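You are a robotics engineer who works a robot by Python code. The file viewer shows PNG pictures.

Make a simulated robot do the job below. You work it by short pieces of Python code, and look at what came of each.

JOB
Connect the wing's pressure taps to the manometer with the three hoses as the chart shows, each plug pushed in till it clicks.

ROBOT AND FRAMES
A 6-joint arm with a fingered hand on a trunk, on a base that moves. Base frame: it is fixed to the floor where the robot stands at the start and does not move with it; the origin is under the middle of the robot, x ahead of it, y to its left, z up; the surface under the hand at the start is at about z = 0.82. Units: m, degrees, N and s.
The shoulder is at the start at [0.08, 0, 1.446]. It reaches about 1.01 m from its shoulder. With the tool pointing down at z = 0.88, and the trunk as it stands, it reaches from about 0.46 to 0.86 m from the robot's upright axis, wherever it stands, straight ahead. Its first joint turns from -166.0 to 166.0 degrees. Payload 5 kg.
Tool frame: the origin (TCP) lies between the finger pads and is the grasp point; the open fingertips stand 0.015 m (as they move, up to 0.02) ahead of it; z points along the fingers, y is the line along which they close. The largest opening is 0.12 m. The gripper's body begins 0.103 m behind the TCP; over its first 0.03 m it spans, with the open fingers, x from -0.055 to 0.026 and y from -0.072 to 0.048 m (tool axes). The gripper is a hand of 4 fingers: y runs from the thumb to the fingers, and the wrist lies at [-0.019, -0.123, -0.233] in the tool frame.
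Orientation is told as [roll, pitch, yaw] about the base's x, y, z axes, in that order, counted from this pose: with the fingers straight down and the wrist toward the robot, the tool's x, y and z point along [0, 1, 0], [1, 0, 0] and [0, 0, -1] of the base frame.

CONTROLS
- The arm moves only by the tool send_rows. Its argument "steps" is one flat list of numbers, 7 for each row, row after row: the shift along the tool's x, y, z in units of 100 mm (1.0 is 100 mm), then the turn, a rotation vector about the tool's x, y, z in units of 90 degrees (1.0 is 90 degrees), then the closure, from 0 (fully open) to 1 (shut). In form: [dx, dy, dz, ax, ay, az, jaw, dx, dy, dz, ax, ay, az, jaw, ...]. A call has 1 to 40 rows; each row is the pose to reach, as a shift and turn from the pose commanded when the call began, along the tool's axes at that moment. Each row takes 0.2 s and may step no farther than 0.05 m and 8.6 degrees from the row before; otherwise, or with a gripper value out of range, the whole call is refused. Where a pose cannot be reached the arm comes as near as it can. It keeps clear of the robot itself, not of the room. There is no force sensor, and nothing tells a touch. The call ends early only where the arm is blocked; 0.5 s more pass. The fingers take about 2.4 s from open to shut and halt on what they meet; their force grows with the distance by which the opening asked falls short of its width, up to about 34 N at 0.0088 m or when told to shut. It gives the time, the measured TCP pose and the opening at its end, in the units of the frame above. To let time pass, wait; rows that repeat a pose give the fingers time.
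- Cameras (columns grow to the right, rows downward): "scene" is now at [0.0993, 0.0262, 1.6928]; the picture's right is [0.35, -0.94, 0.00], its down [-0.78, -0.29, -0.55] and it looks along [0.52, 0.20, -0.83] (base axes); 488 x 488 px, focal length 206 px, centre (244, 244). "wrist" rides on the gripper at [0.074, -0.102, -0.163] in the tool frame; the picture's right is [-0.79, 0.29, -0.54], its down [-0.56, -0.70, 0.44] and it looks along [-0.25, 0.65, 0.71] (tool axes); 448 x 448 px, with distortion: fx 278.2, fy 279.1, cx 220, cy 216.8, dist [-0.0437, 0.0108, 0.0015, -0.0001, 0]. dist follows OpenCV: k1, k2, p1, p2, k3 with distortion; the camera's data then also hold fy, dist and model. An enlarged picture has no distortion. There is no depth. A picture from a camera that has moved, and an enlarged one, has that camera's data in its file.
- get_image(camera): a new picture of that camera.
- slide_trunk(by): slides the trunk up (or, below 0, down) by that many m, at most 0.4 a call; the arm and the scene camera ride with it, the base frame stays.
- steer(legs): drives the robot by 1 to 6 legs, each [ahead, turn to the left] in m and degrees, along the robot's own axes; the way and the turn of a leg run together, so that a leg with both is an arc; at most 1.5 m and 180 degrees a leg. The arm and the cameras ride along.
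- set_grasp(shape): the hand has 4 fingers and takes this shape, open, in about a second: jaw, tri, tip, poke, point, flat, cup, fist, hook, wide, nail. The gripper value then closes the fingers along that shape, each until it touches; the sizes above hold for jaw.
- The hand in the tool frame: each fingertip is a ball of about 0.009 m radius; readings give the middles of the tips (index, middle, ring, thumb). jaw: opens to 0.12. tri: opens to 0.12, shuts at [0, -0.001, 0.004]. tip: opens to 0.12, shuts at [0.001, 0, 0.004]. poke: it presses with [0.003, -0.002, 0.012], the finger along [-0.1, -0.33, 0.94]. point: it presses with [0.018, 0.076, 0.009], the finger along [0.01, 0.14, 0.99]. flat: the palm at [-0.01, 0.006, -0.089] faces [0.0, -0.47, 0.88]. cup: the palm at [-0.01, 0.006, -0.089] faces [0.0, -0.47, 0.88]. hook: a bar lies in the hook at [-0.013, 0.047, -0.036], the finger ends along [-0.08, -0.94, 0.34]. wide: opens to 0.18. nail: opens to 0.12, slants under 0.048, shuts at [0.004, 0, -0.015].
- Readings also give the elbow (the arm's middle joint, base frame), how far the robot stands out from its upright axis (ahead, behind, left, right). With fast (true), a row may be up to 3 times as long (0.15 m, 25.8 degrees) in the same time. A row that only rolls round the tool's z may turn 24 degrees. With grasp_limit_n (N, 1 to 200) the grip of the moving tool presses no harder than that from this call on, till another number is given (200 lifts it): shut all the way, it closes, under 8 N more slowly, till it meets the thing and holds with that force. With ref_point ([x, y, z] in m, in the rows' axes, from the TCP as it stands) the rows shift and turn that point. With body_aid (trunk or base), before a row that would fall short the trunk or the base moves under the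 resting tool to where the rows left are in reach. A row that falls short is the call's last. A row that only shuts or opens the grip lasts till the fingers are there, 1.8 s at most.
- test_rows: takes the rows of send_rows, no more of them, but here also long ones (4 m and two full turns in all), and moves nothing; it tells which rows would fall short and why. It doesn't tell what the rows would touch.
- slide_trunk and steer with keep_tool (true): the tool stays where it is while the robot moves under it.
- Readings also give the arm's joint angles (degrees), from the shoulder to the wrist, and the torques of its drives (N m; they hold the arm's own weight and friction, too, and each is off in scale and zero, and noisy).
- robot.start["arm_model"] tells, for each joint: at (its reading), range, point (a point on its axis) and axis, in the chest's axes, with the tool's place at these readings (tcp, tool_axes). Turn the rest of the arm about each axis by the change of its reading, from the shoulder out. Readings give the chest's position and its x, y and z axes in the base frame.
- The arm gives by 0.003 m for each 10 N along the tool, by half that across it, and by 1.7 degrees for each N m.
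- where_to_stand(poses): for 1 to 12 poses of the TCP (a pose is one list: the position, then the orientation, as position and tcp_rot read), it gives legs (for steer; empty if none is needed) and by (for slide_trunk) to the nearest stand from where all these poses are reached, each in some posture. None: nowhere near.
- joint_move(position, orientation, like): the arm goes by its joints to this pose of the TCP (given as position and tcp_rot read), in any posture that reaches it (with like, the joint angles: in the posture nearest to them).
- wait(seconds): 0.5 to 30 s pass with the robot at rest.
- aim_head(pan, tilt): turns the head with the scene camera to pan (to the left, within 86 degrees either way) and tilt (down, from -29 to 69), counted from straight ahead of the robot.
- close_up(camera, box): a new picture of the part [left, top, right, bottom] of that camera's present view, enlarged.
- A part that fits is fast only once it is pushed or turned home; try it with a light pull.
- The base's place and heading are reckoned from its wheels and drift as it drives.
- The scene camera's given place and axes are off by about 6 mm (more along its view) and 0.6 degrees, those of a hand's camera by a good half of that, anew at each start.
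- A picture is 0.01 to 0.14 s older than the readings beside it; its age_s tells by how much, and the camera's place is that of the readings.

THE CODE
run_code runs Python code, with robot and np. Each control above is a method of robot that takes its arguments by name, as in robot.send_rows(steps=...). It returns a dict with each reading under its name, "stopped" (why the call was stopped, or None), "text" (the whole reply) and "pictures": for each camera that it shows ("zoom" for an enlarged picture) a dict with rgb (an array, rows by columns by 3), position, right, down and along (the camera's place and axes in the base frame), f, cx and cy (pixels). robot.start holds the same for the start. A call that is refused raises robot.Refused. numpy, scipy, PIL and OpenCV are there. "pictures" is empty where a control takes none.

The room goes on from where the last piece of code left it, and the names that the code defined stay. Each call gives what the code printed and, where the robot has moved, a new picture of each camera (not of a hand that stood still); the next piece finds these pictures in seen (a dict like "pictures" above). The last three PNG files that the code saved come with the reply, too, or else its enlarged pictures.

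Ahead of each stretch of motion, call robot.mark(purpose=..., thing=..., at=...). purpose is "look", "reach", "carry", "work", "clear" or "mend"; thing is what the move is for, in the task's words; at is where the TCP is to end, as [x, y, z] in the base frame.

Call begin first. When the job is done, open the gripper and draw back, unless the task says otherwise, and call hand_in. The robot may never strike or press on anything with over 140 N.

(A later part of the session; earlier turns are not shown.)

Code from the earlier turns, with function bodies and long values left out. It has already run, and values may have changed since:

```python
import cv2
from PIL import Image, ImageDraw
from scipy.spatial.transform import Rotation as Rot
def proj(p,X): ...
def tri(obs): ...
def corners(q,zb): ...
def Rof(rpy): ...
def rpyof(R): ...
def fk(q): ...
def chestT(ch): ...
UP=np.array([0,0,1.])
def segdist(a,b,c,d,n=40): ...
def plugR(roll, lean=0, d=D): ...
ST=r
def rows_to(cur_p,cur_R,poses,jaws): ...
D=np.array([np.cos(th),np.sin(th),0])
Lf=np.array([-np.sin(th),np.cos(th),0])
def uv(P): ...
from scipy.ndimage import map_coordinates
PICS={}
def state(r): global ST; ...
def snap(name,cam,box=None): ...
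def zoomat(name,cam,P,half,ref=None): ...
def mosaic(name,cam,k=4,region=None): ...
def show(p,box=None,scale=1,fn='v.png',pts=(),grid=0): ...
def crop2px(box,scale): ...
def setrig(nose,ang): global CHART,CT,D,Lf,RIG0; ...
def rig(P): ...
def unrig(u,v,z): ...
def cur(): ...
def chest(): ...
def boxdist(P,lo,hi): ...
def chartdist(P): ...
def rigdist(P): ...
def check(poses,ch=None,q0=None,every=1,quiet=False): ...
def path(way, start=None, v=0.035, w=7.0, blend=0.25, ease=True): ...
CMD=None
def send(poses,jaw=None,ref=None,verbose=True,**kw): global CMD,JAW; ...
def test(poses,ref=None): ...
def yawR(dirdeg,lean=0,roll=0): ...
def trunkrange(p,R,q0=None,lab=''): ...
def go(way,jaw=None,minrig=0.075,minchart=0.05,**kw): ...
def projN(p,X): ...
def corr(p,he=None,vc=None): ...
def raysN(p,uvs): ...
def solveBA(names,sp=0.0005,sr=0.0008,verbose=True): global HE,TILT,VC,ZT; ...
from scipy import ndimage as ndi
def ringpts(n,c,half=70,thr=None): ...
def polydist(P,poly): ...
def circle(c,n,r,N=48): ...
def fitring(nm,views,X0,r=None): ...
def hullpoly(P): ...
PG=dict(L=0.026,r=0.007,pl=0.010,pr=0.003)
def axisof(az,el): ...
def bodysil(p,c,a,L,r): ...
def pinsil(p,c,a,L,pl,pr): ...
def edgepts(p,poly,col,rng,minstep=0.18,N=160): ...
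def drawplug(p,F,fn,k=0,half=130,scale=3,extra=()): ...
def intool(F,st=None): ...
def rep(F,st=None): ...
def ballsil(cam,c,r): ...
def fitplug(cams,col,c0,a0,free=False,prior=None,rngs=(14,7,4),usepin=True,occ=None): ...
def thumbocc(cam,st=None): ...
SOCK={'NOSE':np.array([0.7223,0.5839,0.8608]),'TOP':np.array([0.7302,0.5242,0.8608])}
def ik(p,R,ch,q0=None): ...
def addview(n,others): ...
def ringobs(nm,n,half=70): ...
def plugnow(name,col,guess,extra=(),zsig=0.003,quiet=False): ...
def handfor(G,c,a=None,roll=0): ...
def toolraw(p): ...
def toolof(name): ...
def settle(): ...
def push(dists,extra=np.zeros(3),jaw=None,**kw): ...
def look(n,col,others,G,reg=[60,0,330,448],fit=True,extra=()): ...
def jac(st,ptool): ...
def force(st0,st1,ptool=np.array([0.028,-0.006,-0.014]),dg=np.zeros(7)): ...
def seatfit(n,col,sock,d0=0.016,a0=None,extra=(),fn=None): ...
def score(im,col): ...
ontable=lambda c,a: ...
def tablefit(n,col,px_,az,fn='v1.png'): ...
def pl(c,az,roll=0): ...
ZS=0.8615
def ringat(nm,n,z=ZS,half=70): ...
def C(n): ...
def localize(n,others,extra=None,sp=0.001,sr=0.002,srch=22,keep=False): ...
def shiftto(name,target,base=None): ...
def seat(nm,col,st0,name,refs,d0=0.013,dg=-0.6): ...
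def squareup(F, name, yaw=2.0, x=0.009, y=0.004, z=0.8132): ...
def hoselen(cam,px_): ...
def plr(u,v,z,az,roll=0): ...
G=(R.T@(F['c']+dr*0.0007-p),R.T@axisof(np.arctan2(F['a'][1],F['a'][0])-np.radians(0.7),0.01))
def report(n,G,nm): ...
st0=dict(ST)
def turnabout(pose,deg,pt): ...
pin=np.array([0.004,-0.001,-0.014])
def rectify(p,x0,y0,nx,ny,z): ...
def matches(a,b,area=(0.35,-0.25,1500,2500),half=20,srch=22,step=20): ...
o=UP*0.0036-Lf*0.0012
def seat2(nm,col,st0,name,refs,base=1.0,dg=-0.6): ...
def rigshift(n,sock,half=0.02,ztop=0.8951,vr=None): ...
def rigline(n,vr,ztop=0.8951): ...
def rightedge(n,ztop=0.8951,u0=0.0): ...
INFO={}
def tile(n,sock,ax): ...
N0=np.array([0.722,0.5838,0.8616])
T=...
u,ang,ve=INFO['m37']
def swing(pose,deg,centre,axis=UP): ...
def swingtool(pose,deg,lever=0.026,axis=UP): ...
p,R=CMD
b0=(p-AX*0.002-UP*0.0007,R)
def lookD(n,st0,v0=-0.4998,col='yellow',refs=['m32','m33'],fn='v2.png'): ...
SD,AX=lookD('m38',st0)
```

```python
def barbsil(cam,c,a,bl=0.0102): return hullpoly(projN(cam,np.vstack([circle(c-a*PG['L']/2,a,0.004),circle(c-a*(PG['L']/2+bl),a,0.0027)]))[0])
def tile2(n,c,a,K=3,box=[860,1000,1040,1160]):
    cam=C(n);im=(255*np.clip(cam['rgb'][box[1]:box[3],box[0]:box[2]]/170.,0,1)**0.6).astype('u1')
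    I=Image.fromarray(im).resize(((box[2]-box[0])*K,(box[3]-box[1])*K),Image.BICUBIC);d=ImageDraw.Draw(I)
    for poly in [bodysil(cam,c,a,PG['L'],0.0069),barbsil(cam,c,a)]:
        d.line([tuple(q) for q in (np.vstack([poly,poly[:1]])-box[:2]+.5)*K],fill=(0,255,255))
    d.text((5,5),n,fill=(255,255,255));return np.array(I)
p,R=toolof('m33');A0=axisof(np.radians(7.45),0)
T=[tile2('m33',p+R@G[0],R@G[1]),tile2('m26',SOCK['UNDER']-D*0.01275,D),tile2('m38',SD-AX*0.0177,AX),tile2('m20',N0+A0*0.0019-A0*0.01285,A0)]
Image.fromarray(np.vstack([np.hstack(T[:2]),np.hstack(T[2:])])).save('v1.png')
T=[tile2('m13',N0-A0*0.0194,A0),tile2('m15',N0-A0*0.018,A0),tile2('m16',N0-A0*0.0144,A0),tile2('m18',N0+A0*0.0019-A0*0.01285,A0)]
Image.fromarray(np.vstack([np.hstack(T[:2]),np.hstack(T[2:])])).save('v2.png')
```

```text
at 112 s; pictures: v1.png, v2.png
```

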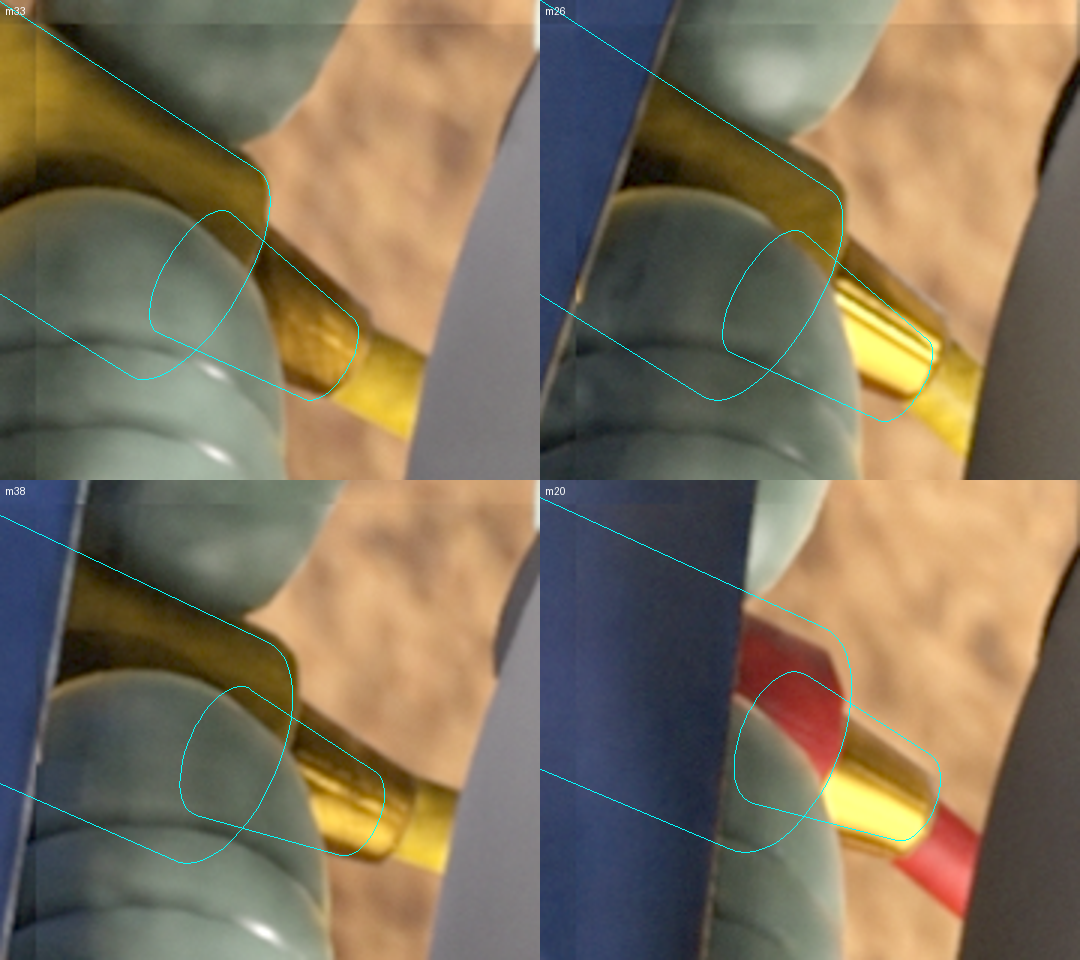

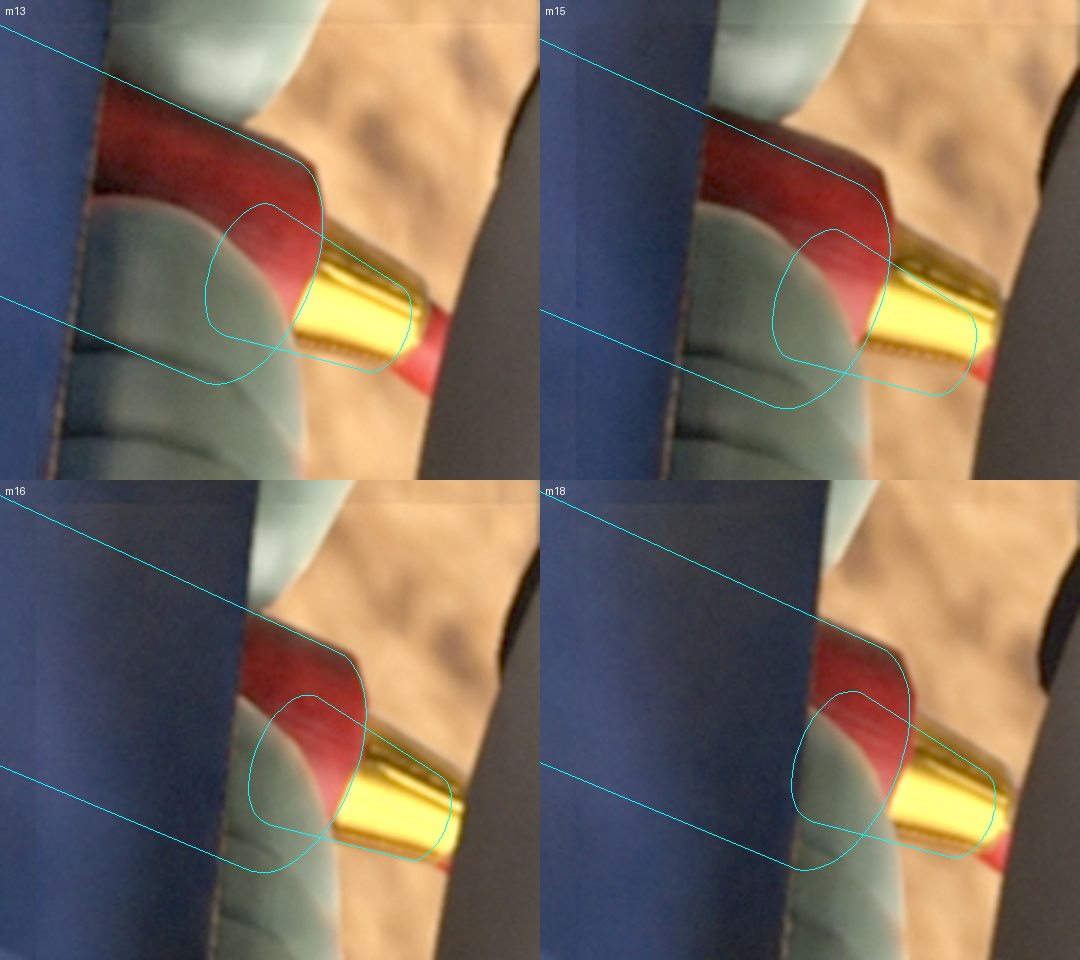

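```python
b0=CMD
def sw2(pose,yaw,pitch,lever=0.022):
    p,R=pose;c=p+R@pin+AX*lever
    return swing(swing(pose,yaw,c),-pitch,c,Lf)
ps=[sw2(b0,1.5,2.5),sw2(b0,2.8,5.0)];check(ps)
send(ps,ref=CMD)
SD,AX=lookD('m39',st0)
F_=SD-AX*0.0177
Image.fromarray(np.hstack([tile2('m39',F_,AX),tile2('m38',F_,AX)])).save('v3.png')
```

```text
{'err': np.float64(0.0), 'arm_rig': np.float64(0.091), 'arm_chart': np.float64(0.154), 'cam_chart': np.float64(0.259), 'cam_rig': np.float64(0.064), 'hand_chart': np.float64(0.14)} q end [-43.  22.   0.  78.  35. -88. -64.] elbow 78.0 81.0 J5 88.0 J6 64.0
t 113.1 stopped None pos [0.7717 0.0858 0.8497] rot [3.8, 0.5, -88.4] err mm [-4.6 -0.6  0.1] deg [-0.06 -0.19 -0.24] gap 0.0033 chest z 1.4231
  q [-43.1, 22.7, 0.0, 77.4, 34.9, -88.0, -64.0] tau [-2.57, 15.86, 0.15, 5.6, 2.15, -1.7, 0.15] tips [0.0057, 0.0115, -0.0142] [0.0019, -0.0118, -0.0163] {"joints allow a turn about the tool's z of": [200.0, -70.0]}
m39 400 corr mm [ 1.08 -0.34 -0.8 ] deg [-0.006  0.017 -0.028] rms 0.51
force on hand u,v,z [-8.3 -0.2  3.7] resid [ 0.38 -0.76  0.32  0.04  0.07  0.1 ]
rig u 9.4 ang 1.24 tool [ -14.5 -500.7  849.1]
m39 centre rel. port mm [-16.4   0.2  -0. ] shoulder gap mm 3.5 az/el [-0.6  0.1] [(14, 0)] 0.24
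at 113 s; pictures: scene, wrist, v1.png, v2.png, v3.png
```

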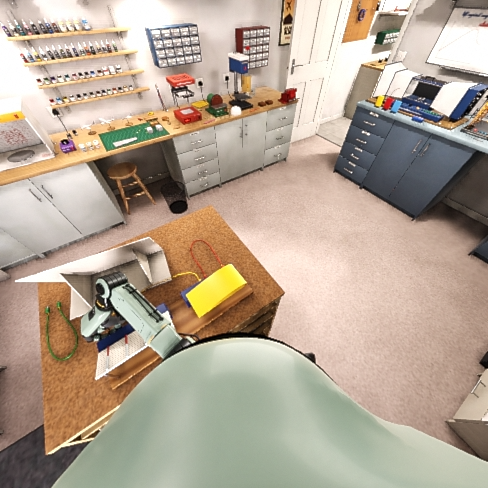

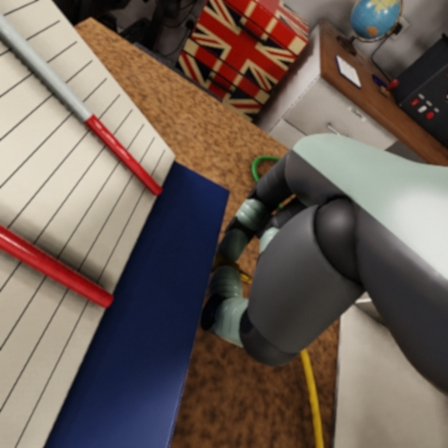

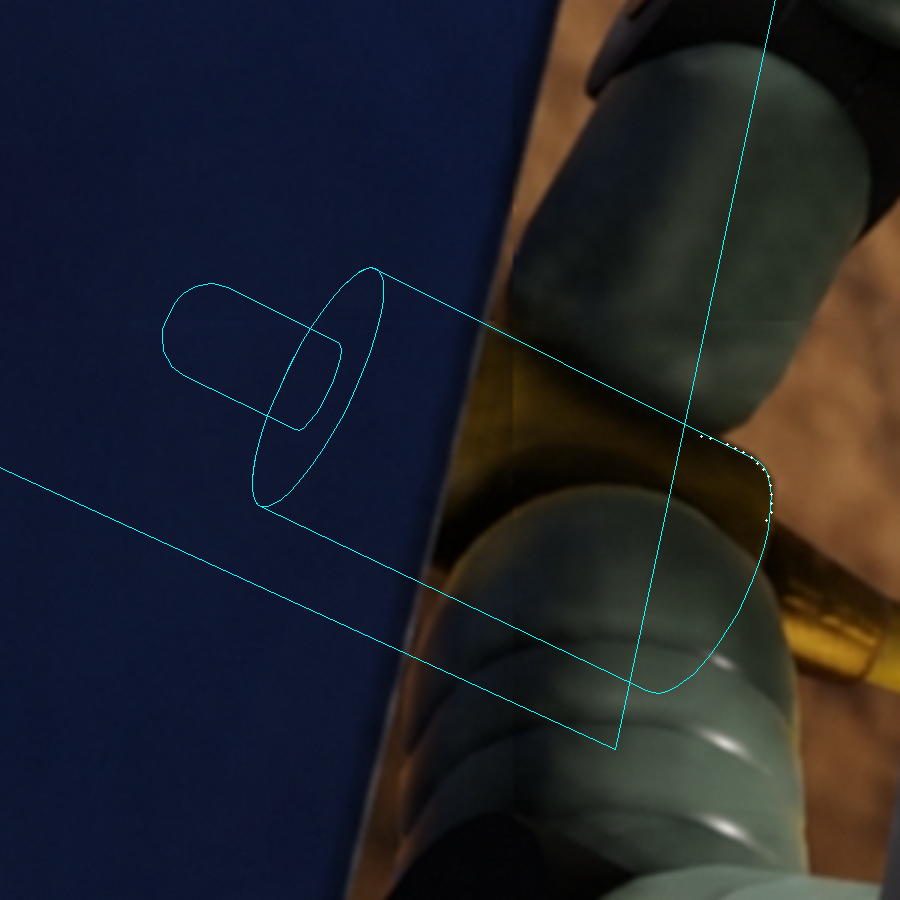

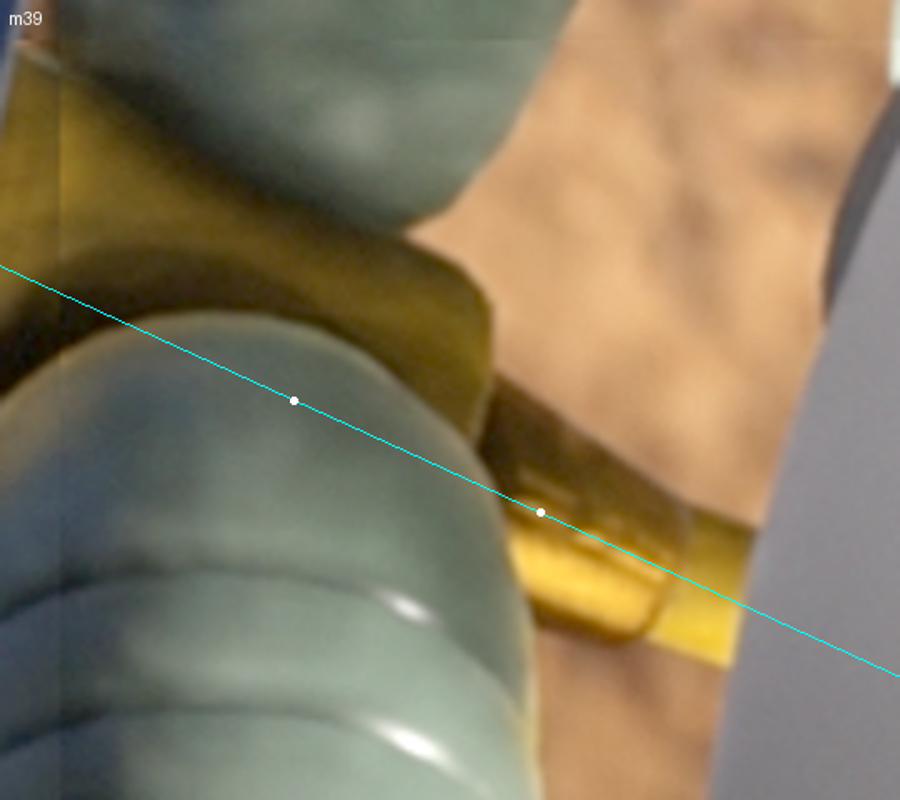

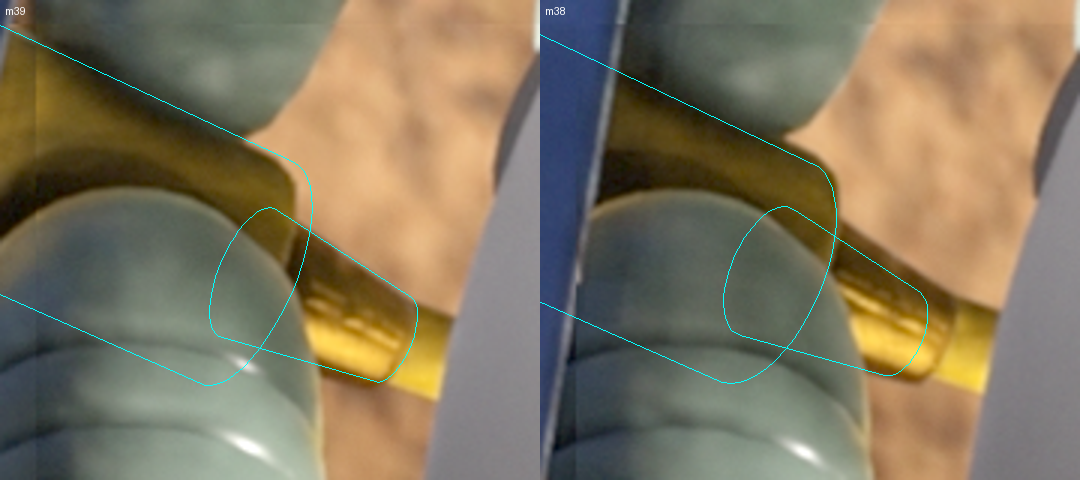

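```python
robot.mark(purpose='work',thing='push the yellow plug into port D',at=[float(x) for x in CMD[0]+AX*0.006])
b0=CMD;ps=[]
for d,k in [(0.003,0.5),(0.0062,1.0)]:
    p,R=sw2(b0,-1.0*k,1.0*k);ps.append((p+AX*d,R))
send(ps,ref=CMD)
SD,AX=lookD('m40',st0)
Image.fromarray(np.hstack([tile2('m40',SD-AX*0.01285,AX),tile2('m26',SOCK['UNDER']-D*0.01275,D)])).save('v3.png')
```

```text
t 113.9 stopped None pos [0.7752 0.0868 0.8499] rot [4.6, 0.5, -89.4] err mm [-7.5 -1.   0.7] deg [-0.18 -0.   -0.25] gap 0.0037 chest z 1.4231
  q [-43.1, 22.2, 0.0, 78.1, 35.0, -88.2, -62.7] tau [-4.23, 11.42, 0.18, 5.07, 2.8, -2.85, 0.56] tips [0.0057, 0.0115, -0.0142] [0.0019, -0.0118, -0.0163] {"joints allow a turn about the tool's z of": [200.0, -70.0]}
m40 400 corr mm [-0.28 -0.49 -0.64] deg [0.088 0.241 0.064] rms 0.32
force on hand u,v,z [-14.2   1.    4. ] resid [ 0.89 -2.03  0.93  0.03  0.19  0.29]
rig u 9.5 ang 1.25 tool [ -11.1 -500.   848.8]
m40 centre rel. port mm [-13.    0.6  -0.1] shoulder gap mm 0.2 az/el [-2.5  0.5] [(10, 0)] 0.15
at 114 s; pictures: scene, wrist, v1.png, v2.png, v3.png
```

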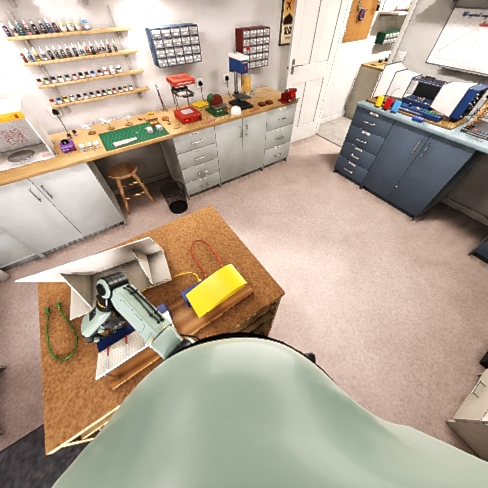

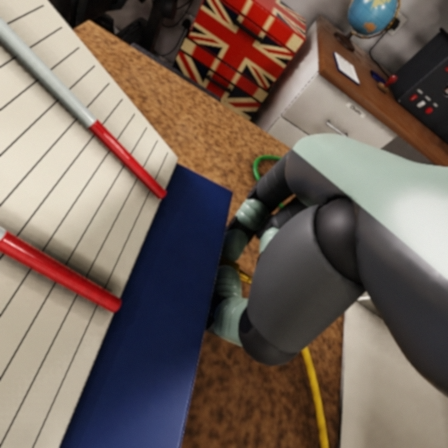

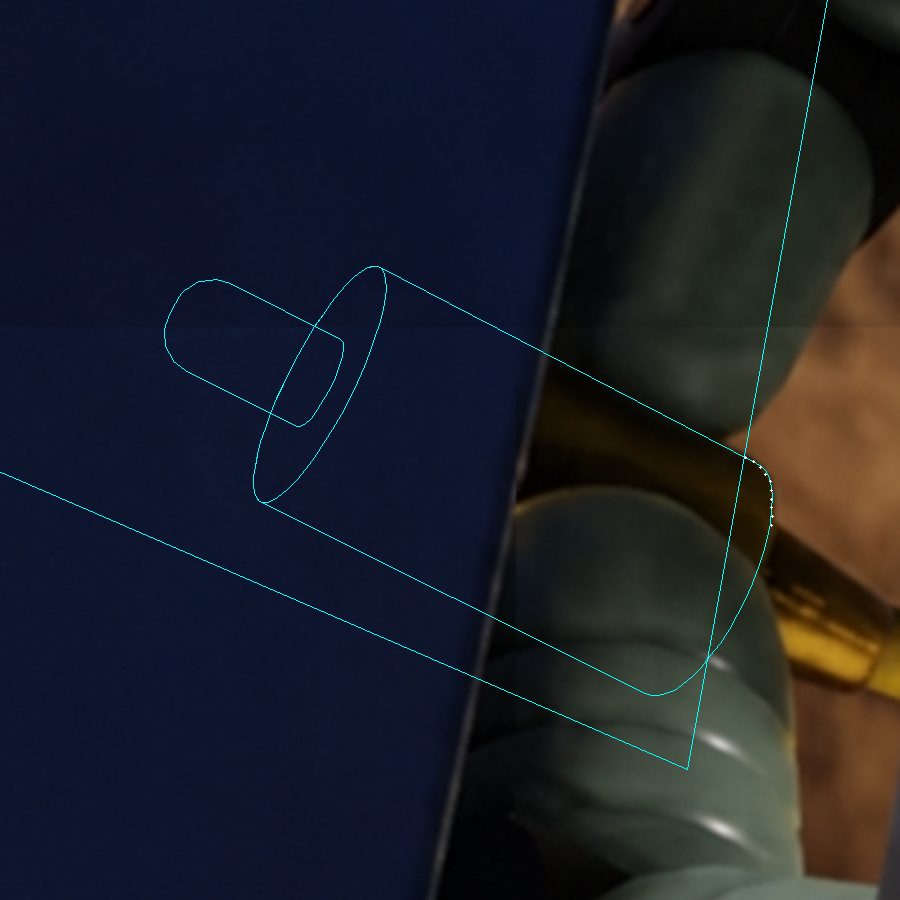

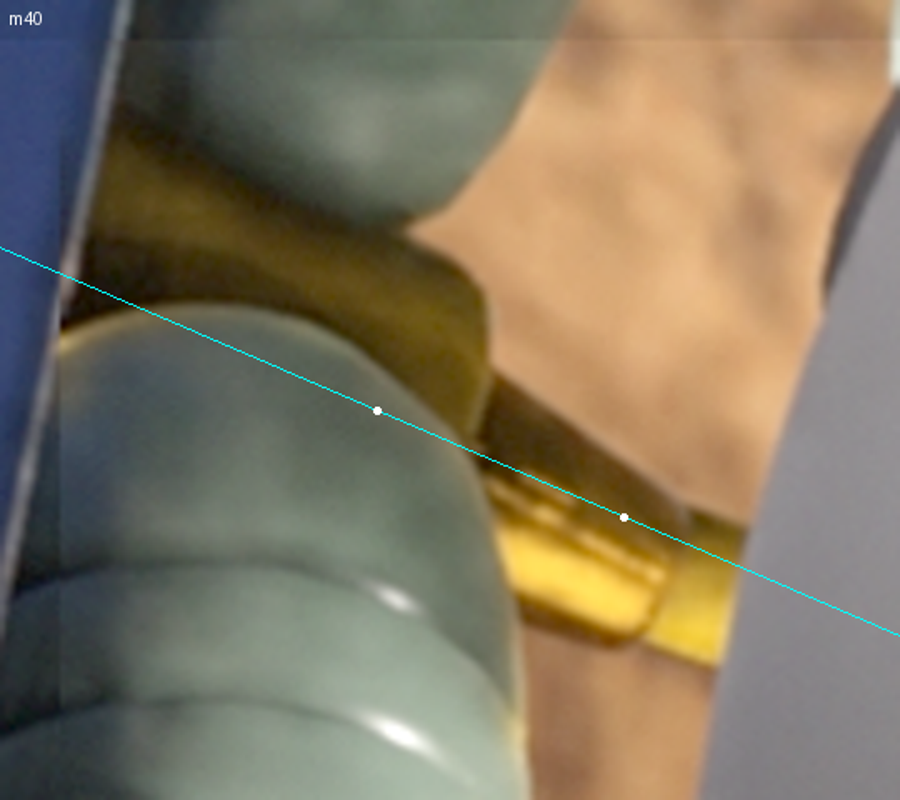

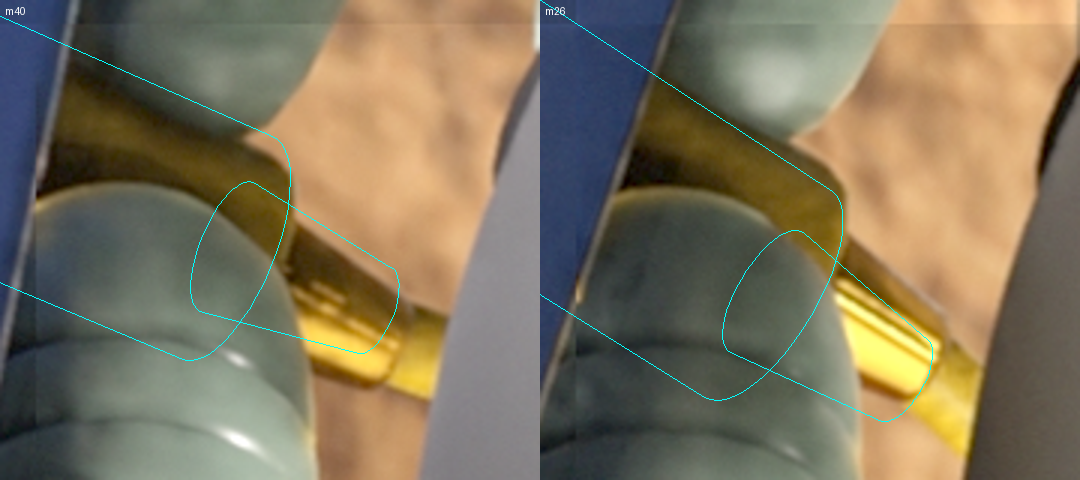

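```python
b0=CMD;p,R=sw2(b0,1.8,-0.3,0.018)
send([(p+AX*0.0003,R),(p+AX*0.0013,R)],ref=CMD)
SD,AX=lookD('m41',st0)
Image.fromarray(np.hstack([tile2('m41',SD-AX*0.01285,AX),tile2('m26',SOCK['UNDER']-D*0.01275,D)])).save('v3.png')
```

```text
t 114.5 stopped None pos [0.7763 0.0853 0.8496] rot [4.2, 0.6, -87.6] err mm [-7.7 -2.   0.3] deg [-0.06  0.1  -0.24] gap 0.0037 chest z 1.4231
  q [-43.3, 22.5, 0.0, 77.6, 35.1, -88.7, -64.2] tau [-5.04, 12.65, 0.22, 5.2, 2.85, -2.54, 0.44] tips [0.0057, 0.0115, -0.0142] [0.0019, -0.0118, -0.0163] {"joints allow a turn about the tool's z of": [200.0, -70.0]}
m41 400 corr mm [ 0.   -0.76 -0.32] deg [-0.015  0.028 -0.095] rms 0.31
force on hand u,v,z [-13.2   2.1   4.2] resid [ 0.32 -1.45  0.87 -0.04  0.12  0.15]
rig u 10.5 ang 1.34 tool [ -10.  -500.8  848.7]
m41 centre rel. port mm [-16.8   0.5  -0.1] shoulder gap mm 4.0 az/el [-1.6  0.3] [(5, 0)] 0.19
at 115 s; pictures: scene, wrist, v1.png, v2.png, v3.png
```

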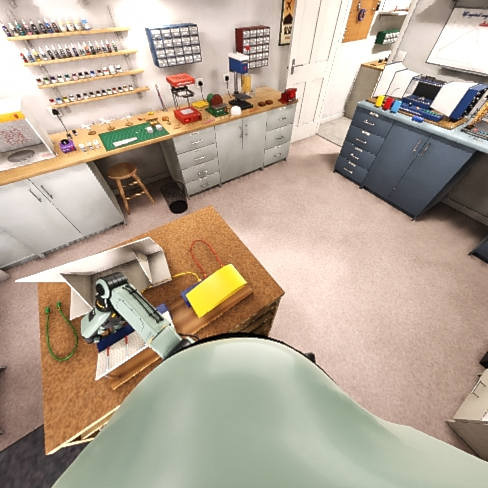

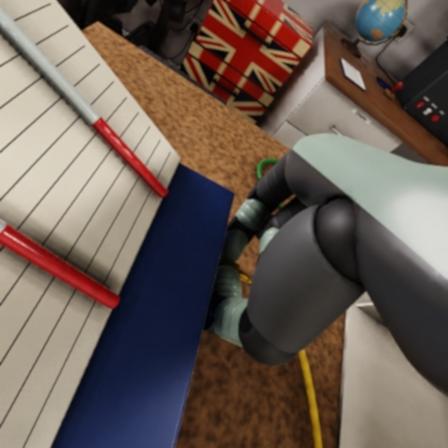

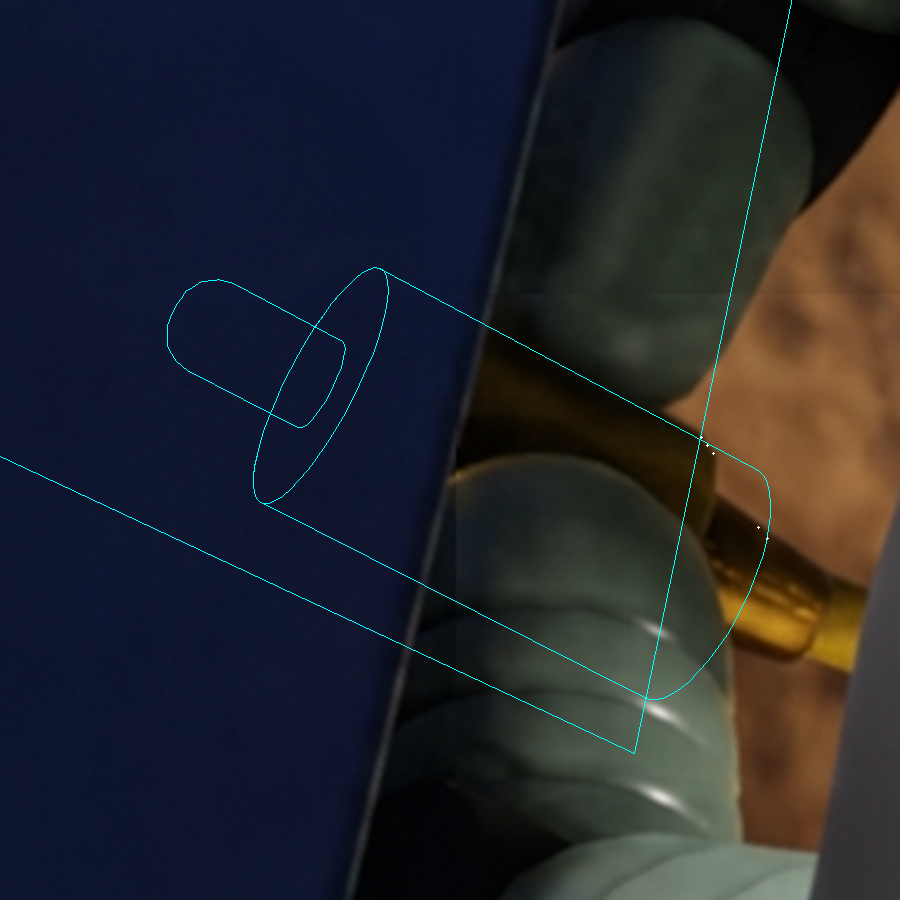

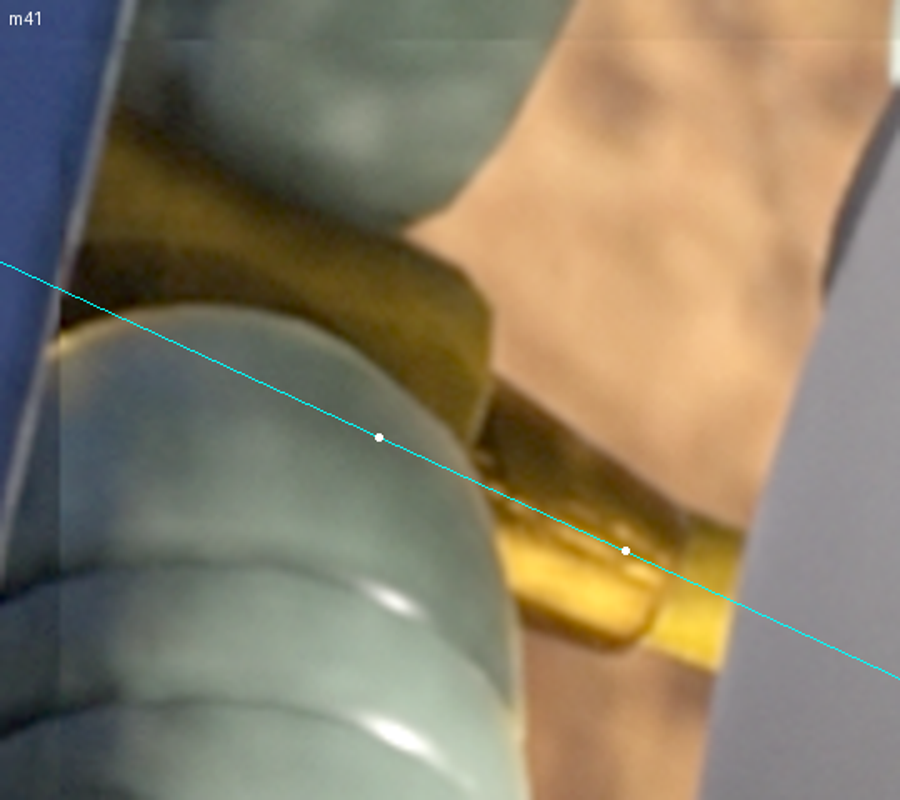

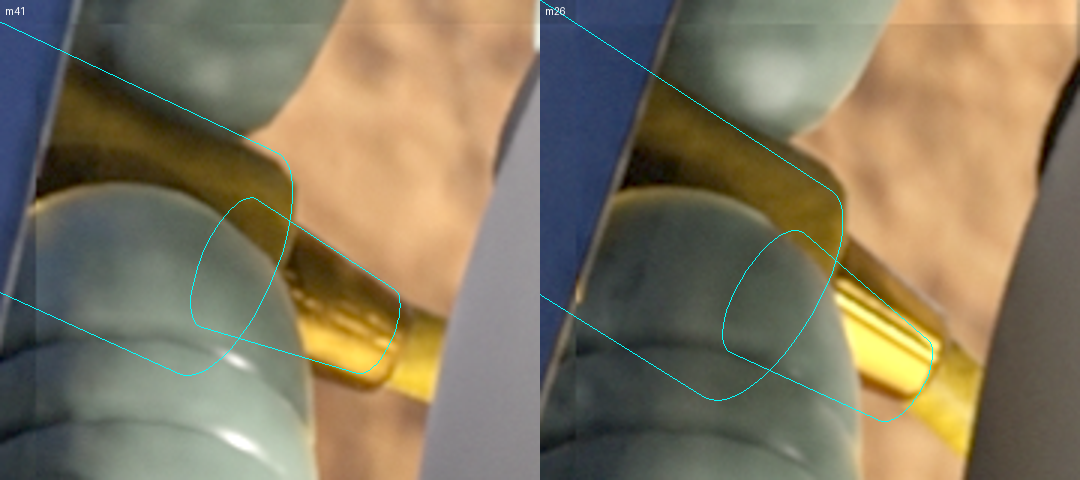

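```python
import inspect
robot.mark(purpose='work',thing='yellow plug in port D (light pull to check)',at=[float(x) for x in CMD[0]-AX*0.0125])
p,R=CMD
send([(p-AX*d,R) for d in [0.004,0.008,0.011,0.0125]],ref=CMD,grasp_limit_n=22)
SD2,AX2=lookD('m42',st0)
Image.fromarray(np.hstack([tile2('m41',SD-AX*PG['L']/2,AX),tile2('m42',SD2-AX2*PG['L']/2,AX2)])).save('v3.png')
```

```text
t 115.6 stopped None pos [0.774  0.0871 0.8502] rot [4.4, 0.6, -87.2] err mm [2.4 1.6 0.9] deg [-0.05 -0.1   0.16] gap 0.0046 chest z 1.4224
  q [-43.1, 23.4, 0.0, 75.9, 35.2, -88.6, -65.0] tau [0.22, 23.5, 0.43, 8.37, 1.3, 0.7, -0.15] tips [0.0062, 0.0113, -0.0146] [0.0053, -0.0133, -0.0165] {"joints allow a turn about the tool's z of": [190.0, -60.0]}
m42 400 corr mm [ 0.34 -0.61 -1.44] deg [-0.038  0.067  0.024] rms 0.34
force on hand u,v,z [ 2.6 -0.8  1. ] resid [-0.1  -0.19  0.2  -0.14  0.02  0.1 ]
rig u 10.4 ang 1.34 tool [ -12.6 -500.3  848.2]
m42 centre rel. port mm [-16.4   0.    0. ] shoulder gap mm 3.6 az/el [0. 0.] [(1, 0)] 0.0
at 116 s; pictures: scene, wrist, v1.png, v2.png, v3.png
```

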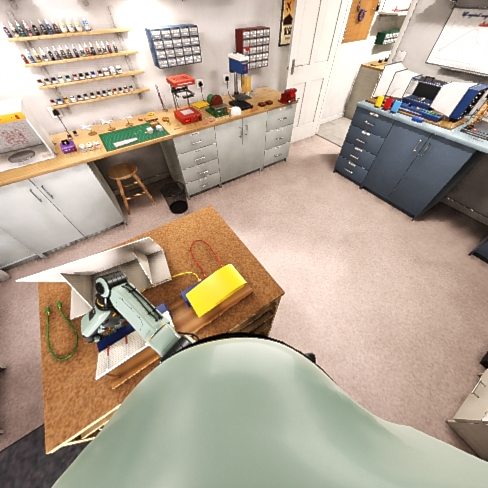

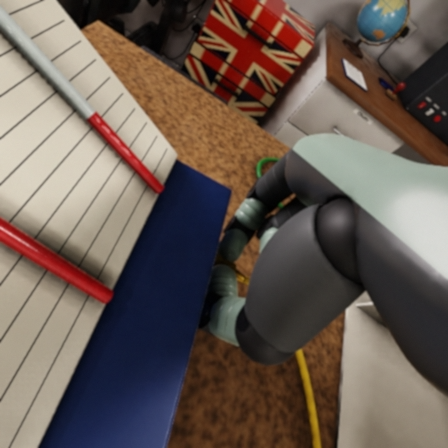

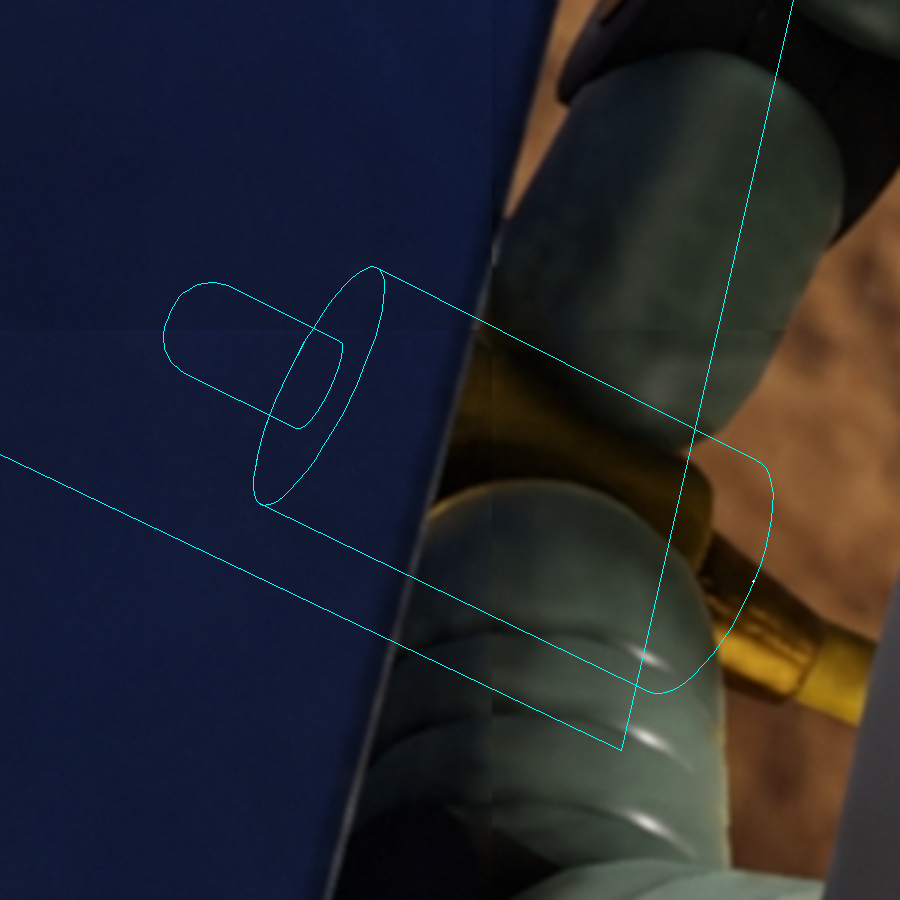

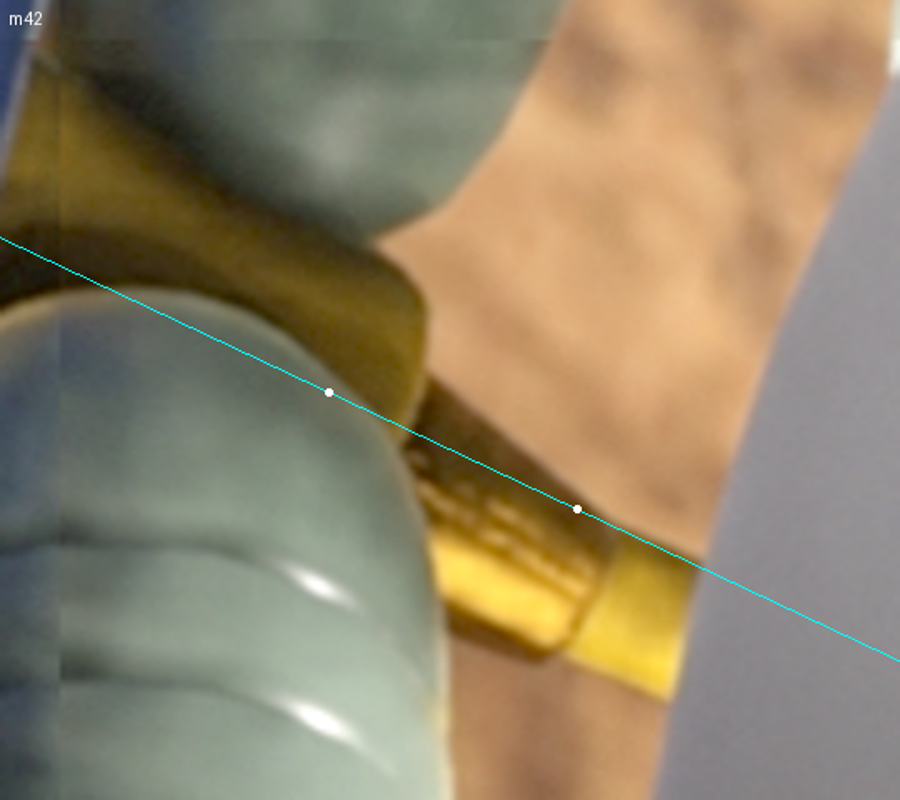

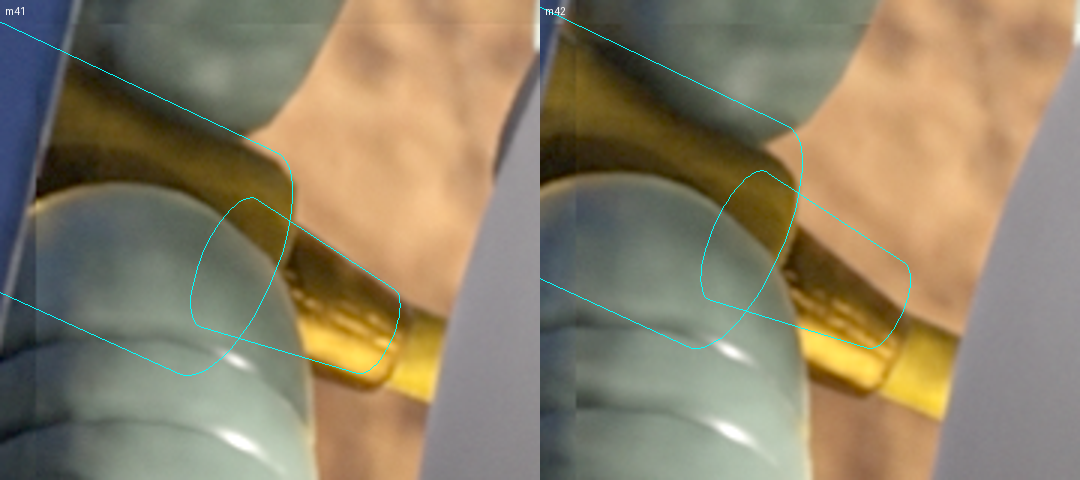

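```python
p,R=CMD
send([(p-AX*d-Lf*0.001,R) for d in [0.002,0.004]],ref=CMD)
settle();mosaic('m43','wrist',4,[60,0,330,448]);localize('m43',['m32','m33']);force(st0,PICS['m43']['st'],dg=np.array([0,-0.6,0,0,0,0,0]))
print((rig(toolof('m43')[0])*1000).round(1))
k=rigline('m43',np.linspace(-0.53,-0.44,30));print(np.polyval(k,-0.5)*1000-1.1)
Image.fromarray(np.hstack([tile2('m42',SD2-AX2*PG['L']/2,AX2),tile2('m43',SD2-AX2*PG['L']/2,AX2)])).save('v3.png')
```

```text
t 116.3 stopped None pos [0.7709 0.0853 0.8497] rot [4.4, 0.6, -87.1] err mm [3.1 1.4 0.4] deg [-0.05 -0.1   0.26] gap 0.0047 chest z 1.4221
  q [-43.1, 24.0, 0.0, 74.9, 35.2, -88.4, -65.3] tau [0.9, 26.7, 0.96, 9.17, 1.14, 1.63, -0.28] tips [0.0065, 0.0101, -0.0148] [0.0071, -0.0155, -0.0155] {"joints allow a turn about the tool's z of": [190.0, -60.0]}
m43 400 corr mm [ 1.25 -2.18 -1.39] deg [-0.092  0.002  0.001] rms 0.35
force on hand u,v,z [ 6.6 -0.4  0.1] resid [-0.32  0.36 -0.07 -0.18 -0.02  0.06]
[ -15.2 -500.7  847.7]
10.298816385205486
at 116 s; pictures: scene, wrist, v3.png
```

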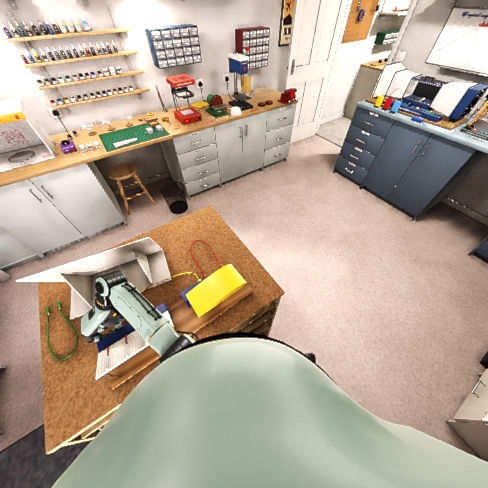

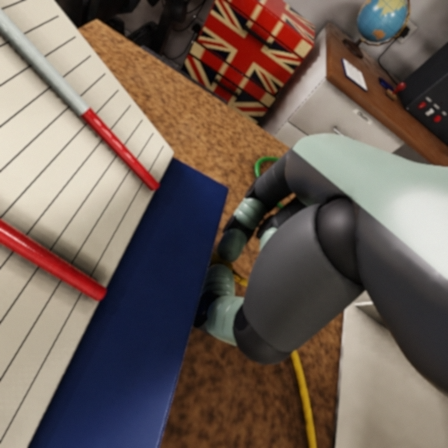

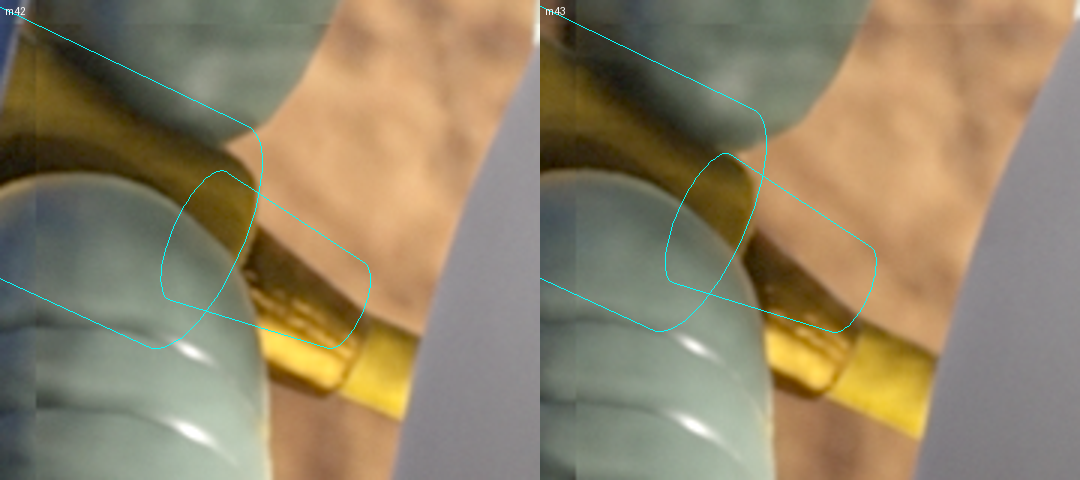

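```python
p,R=CMD
print(ST['chest position'])
for (u,v) in [(-0.10,-0.09),(-0.10,-0.06),(-0.05,-0.06),(-0.08,-0.05)]:
    trunkrange(unrig(u,v,0.8145),yawR(7.2),ST['joint angles'],lab=str((u,v)))
trunkrange(unrig(-0.10,-0.09,0.90),yawR(7.2),ST['joint angles'],lab='hover')
p1=p+AX*0.005+Lf*0.0005
robot.mark(purpose='clear',thing='yellow plug in port D',at=[float(x) for x in p1+np.array([0,0,0.06])-AX*0.008])
send([(p1,R),(p1,R)],[1.0,0.78],ref=CMD)
r=go([(p1+UP*0.03-AX*0.003,R),(p1+UP*0.06-AX*0.008,R)],start=CMD,ref=CMD,v=0.025)
settle();mosaic('m44','wrist',4,[60,0,400,448]);localize('m44',['m32','m33','m31'])
show(PICS['m44'],[240,300,1600,1792],0.6,'v1.png')
```

```text
[1.3015, 0.3966, 1.4221]
(-0.1, -0.09) 1.28(e58,w113,r48,c247) 1.30(e55,w111,r65,c247) 1.32(e52,w108,r82,c247) 1.34(e48,w105,r100,c247) 1.36(e44,w102,r116,c246) 1.38(e39,w98,r127,c245) 1.40(e32,w94,r139,c244) 1.42(e20,w88,r154,c244) J6 -129.0
(-0.1, -0.06) 1.28(e53,w113,r59,c272) 1.30(e50,w110,r76,c271) 1.32(e47,w107,r95,c271) 1.34(e42,w104,r113,c270) 1.36(e37,w101,r124,c269) 1.38(e30,w96,r137,c269) 1.40(e17,w89,r154,c268) J6 -130.0
(-0.05, -0.06) 1.34(e61,w112,r77,c291) 1.36(e57,w110,r91,c291) 1.38(e54,w107,r107,c290) 1.40(e49,w103,r117,c290) 1.42(e44,w100,r123,c290) 1.44(e38,w96,r129,c289) 1.46(e29,w91,r137,c289) J6 -132.0
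(-0.08, -0.05) 1.30(e56,w113,r65,c287) 1.32(e53,w110,r81,c287) 1.34(e49,w108,r99,c286) 1.36(e45,w104,r115,c285) 1.38(e39,w101,r124,c285) 1.40(e33,w97,r134,c284) 1.42(e22,w90,r146,c284) J6 -132.0
hover 1.36(e59,w114,r126,c246) 1.38(e56,w111,r143,c246) 1.40(e53,w109,r161,c247) 1.42(e49,w106,r180,c248) 1.44(e45,w103,r198,c248) 1.46(e40,w100,r209,c249) 1.48(e34,w95,r219,c250) 1.50(e24,w90,r230,c251) J6 -125.0
t 118.1 stopped None pos [0.7735 0.0855 0.8479] rot [4.2, 0.5, -87.5] err mm [ 0.8  0.4 -1.4] deg [-0.16  0.09 -0.14] gap 0.0272 chest z 1.4221
  q [-43.1, 23.4, 0.0, 75.7, 35.1, -88.3, -64.9] tau [-0.8, 22.92, 1.11, 7.98, 1.78, 0.17, -0.13] tips [0.0042, 0.0235, -0.0153] [0.003, -0.0233, -0.0152] {"joints allow a turn about the tool's z of": [190.0, -60.0]}
{'err': np.float64(0.0), 'arm_rig': np.float64(0.096), 'arm_chart': np.float64(0.145), 'cam_chart': np.float64(0.238), 'cam_rig': np.float64(0.081), 'hand_chart': np.float64(0.108)} q end [-43.  26.   0.  82.  35. -96. -60.] elbow 77.0 82.0 J5 96.0 J6 64.0
t 119.3 stopped None pos [0.7666 0.0842 0.9095] rot [4.2, 0.5, -87.5] err mm [1.8 0.2 0.2] deg [-0.16  0.09 -0.14] gap 0.027 chest z 1.4221
  q [-42.9, 25.6, 0.0, 82.6, 35.3, -95.7, -59.9] tau [-1.18, 24.11, 0.95, 7.14, 1.71, 0.15, -0.03] tips [0.0042, 0.0235, -0.0153] [0.003, -0.0233, -0.0152] {"joints allow a turn about the tool's z of": [150.0, -80.0]}
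m44 400 corr mm [ 0.03 -1.87 -0.58] deg [-0.135  0.063  0.133] rms 0.5
at 119 s; pictures: scene, wrist, v1.png
```

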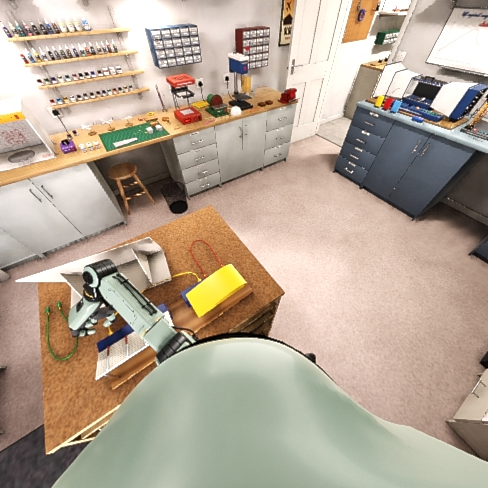

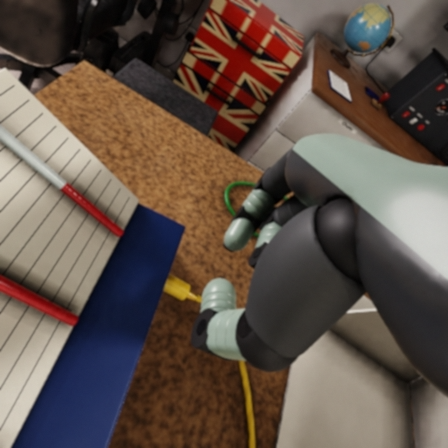

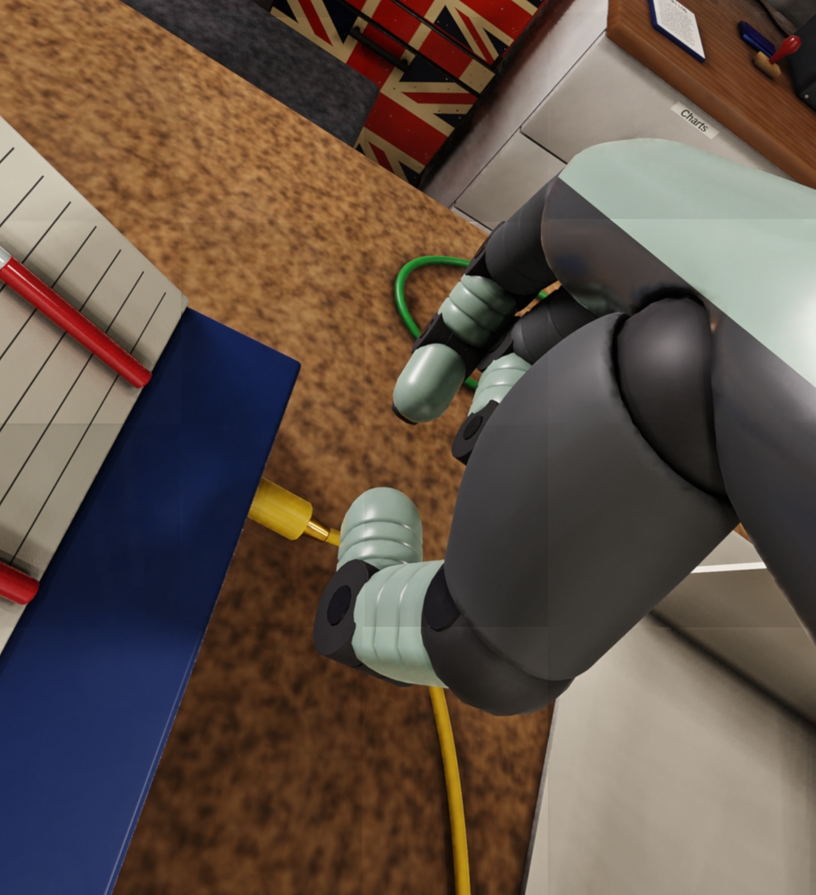

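```python
c=projN(C('m44'),SD2-AX2*0.02)[0].astype(int);box=[c[0]-110,c[1]-90,c[0]+110,c[1]+90]
Image.fromarray(tile2('m44',SD2-AX2*PG['L']/2,AX2,4,box)).save('v1.png')
k=rigline('m44',np.linspace(-0.53,-0.44,30));print(np.polyval(k,-0.5)*1000-1.1,-np.degrees(k[0]))
```

```text
10.186021505376345 1.4362963509480213
at 119 s; pictures: v1.png
```

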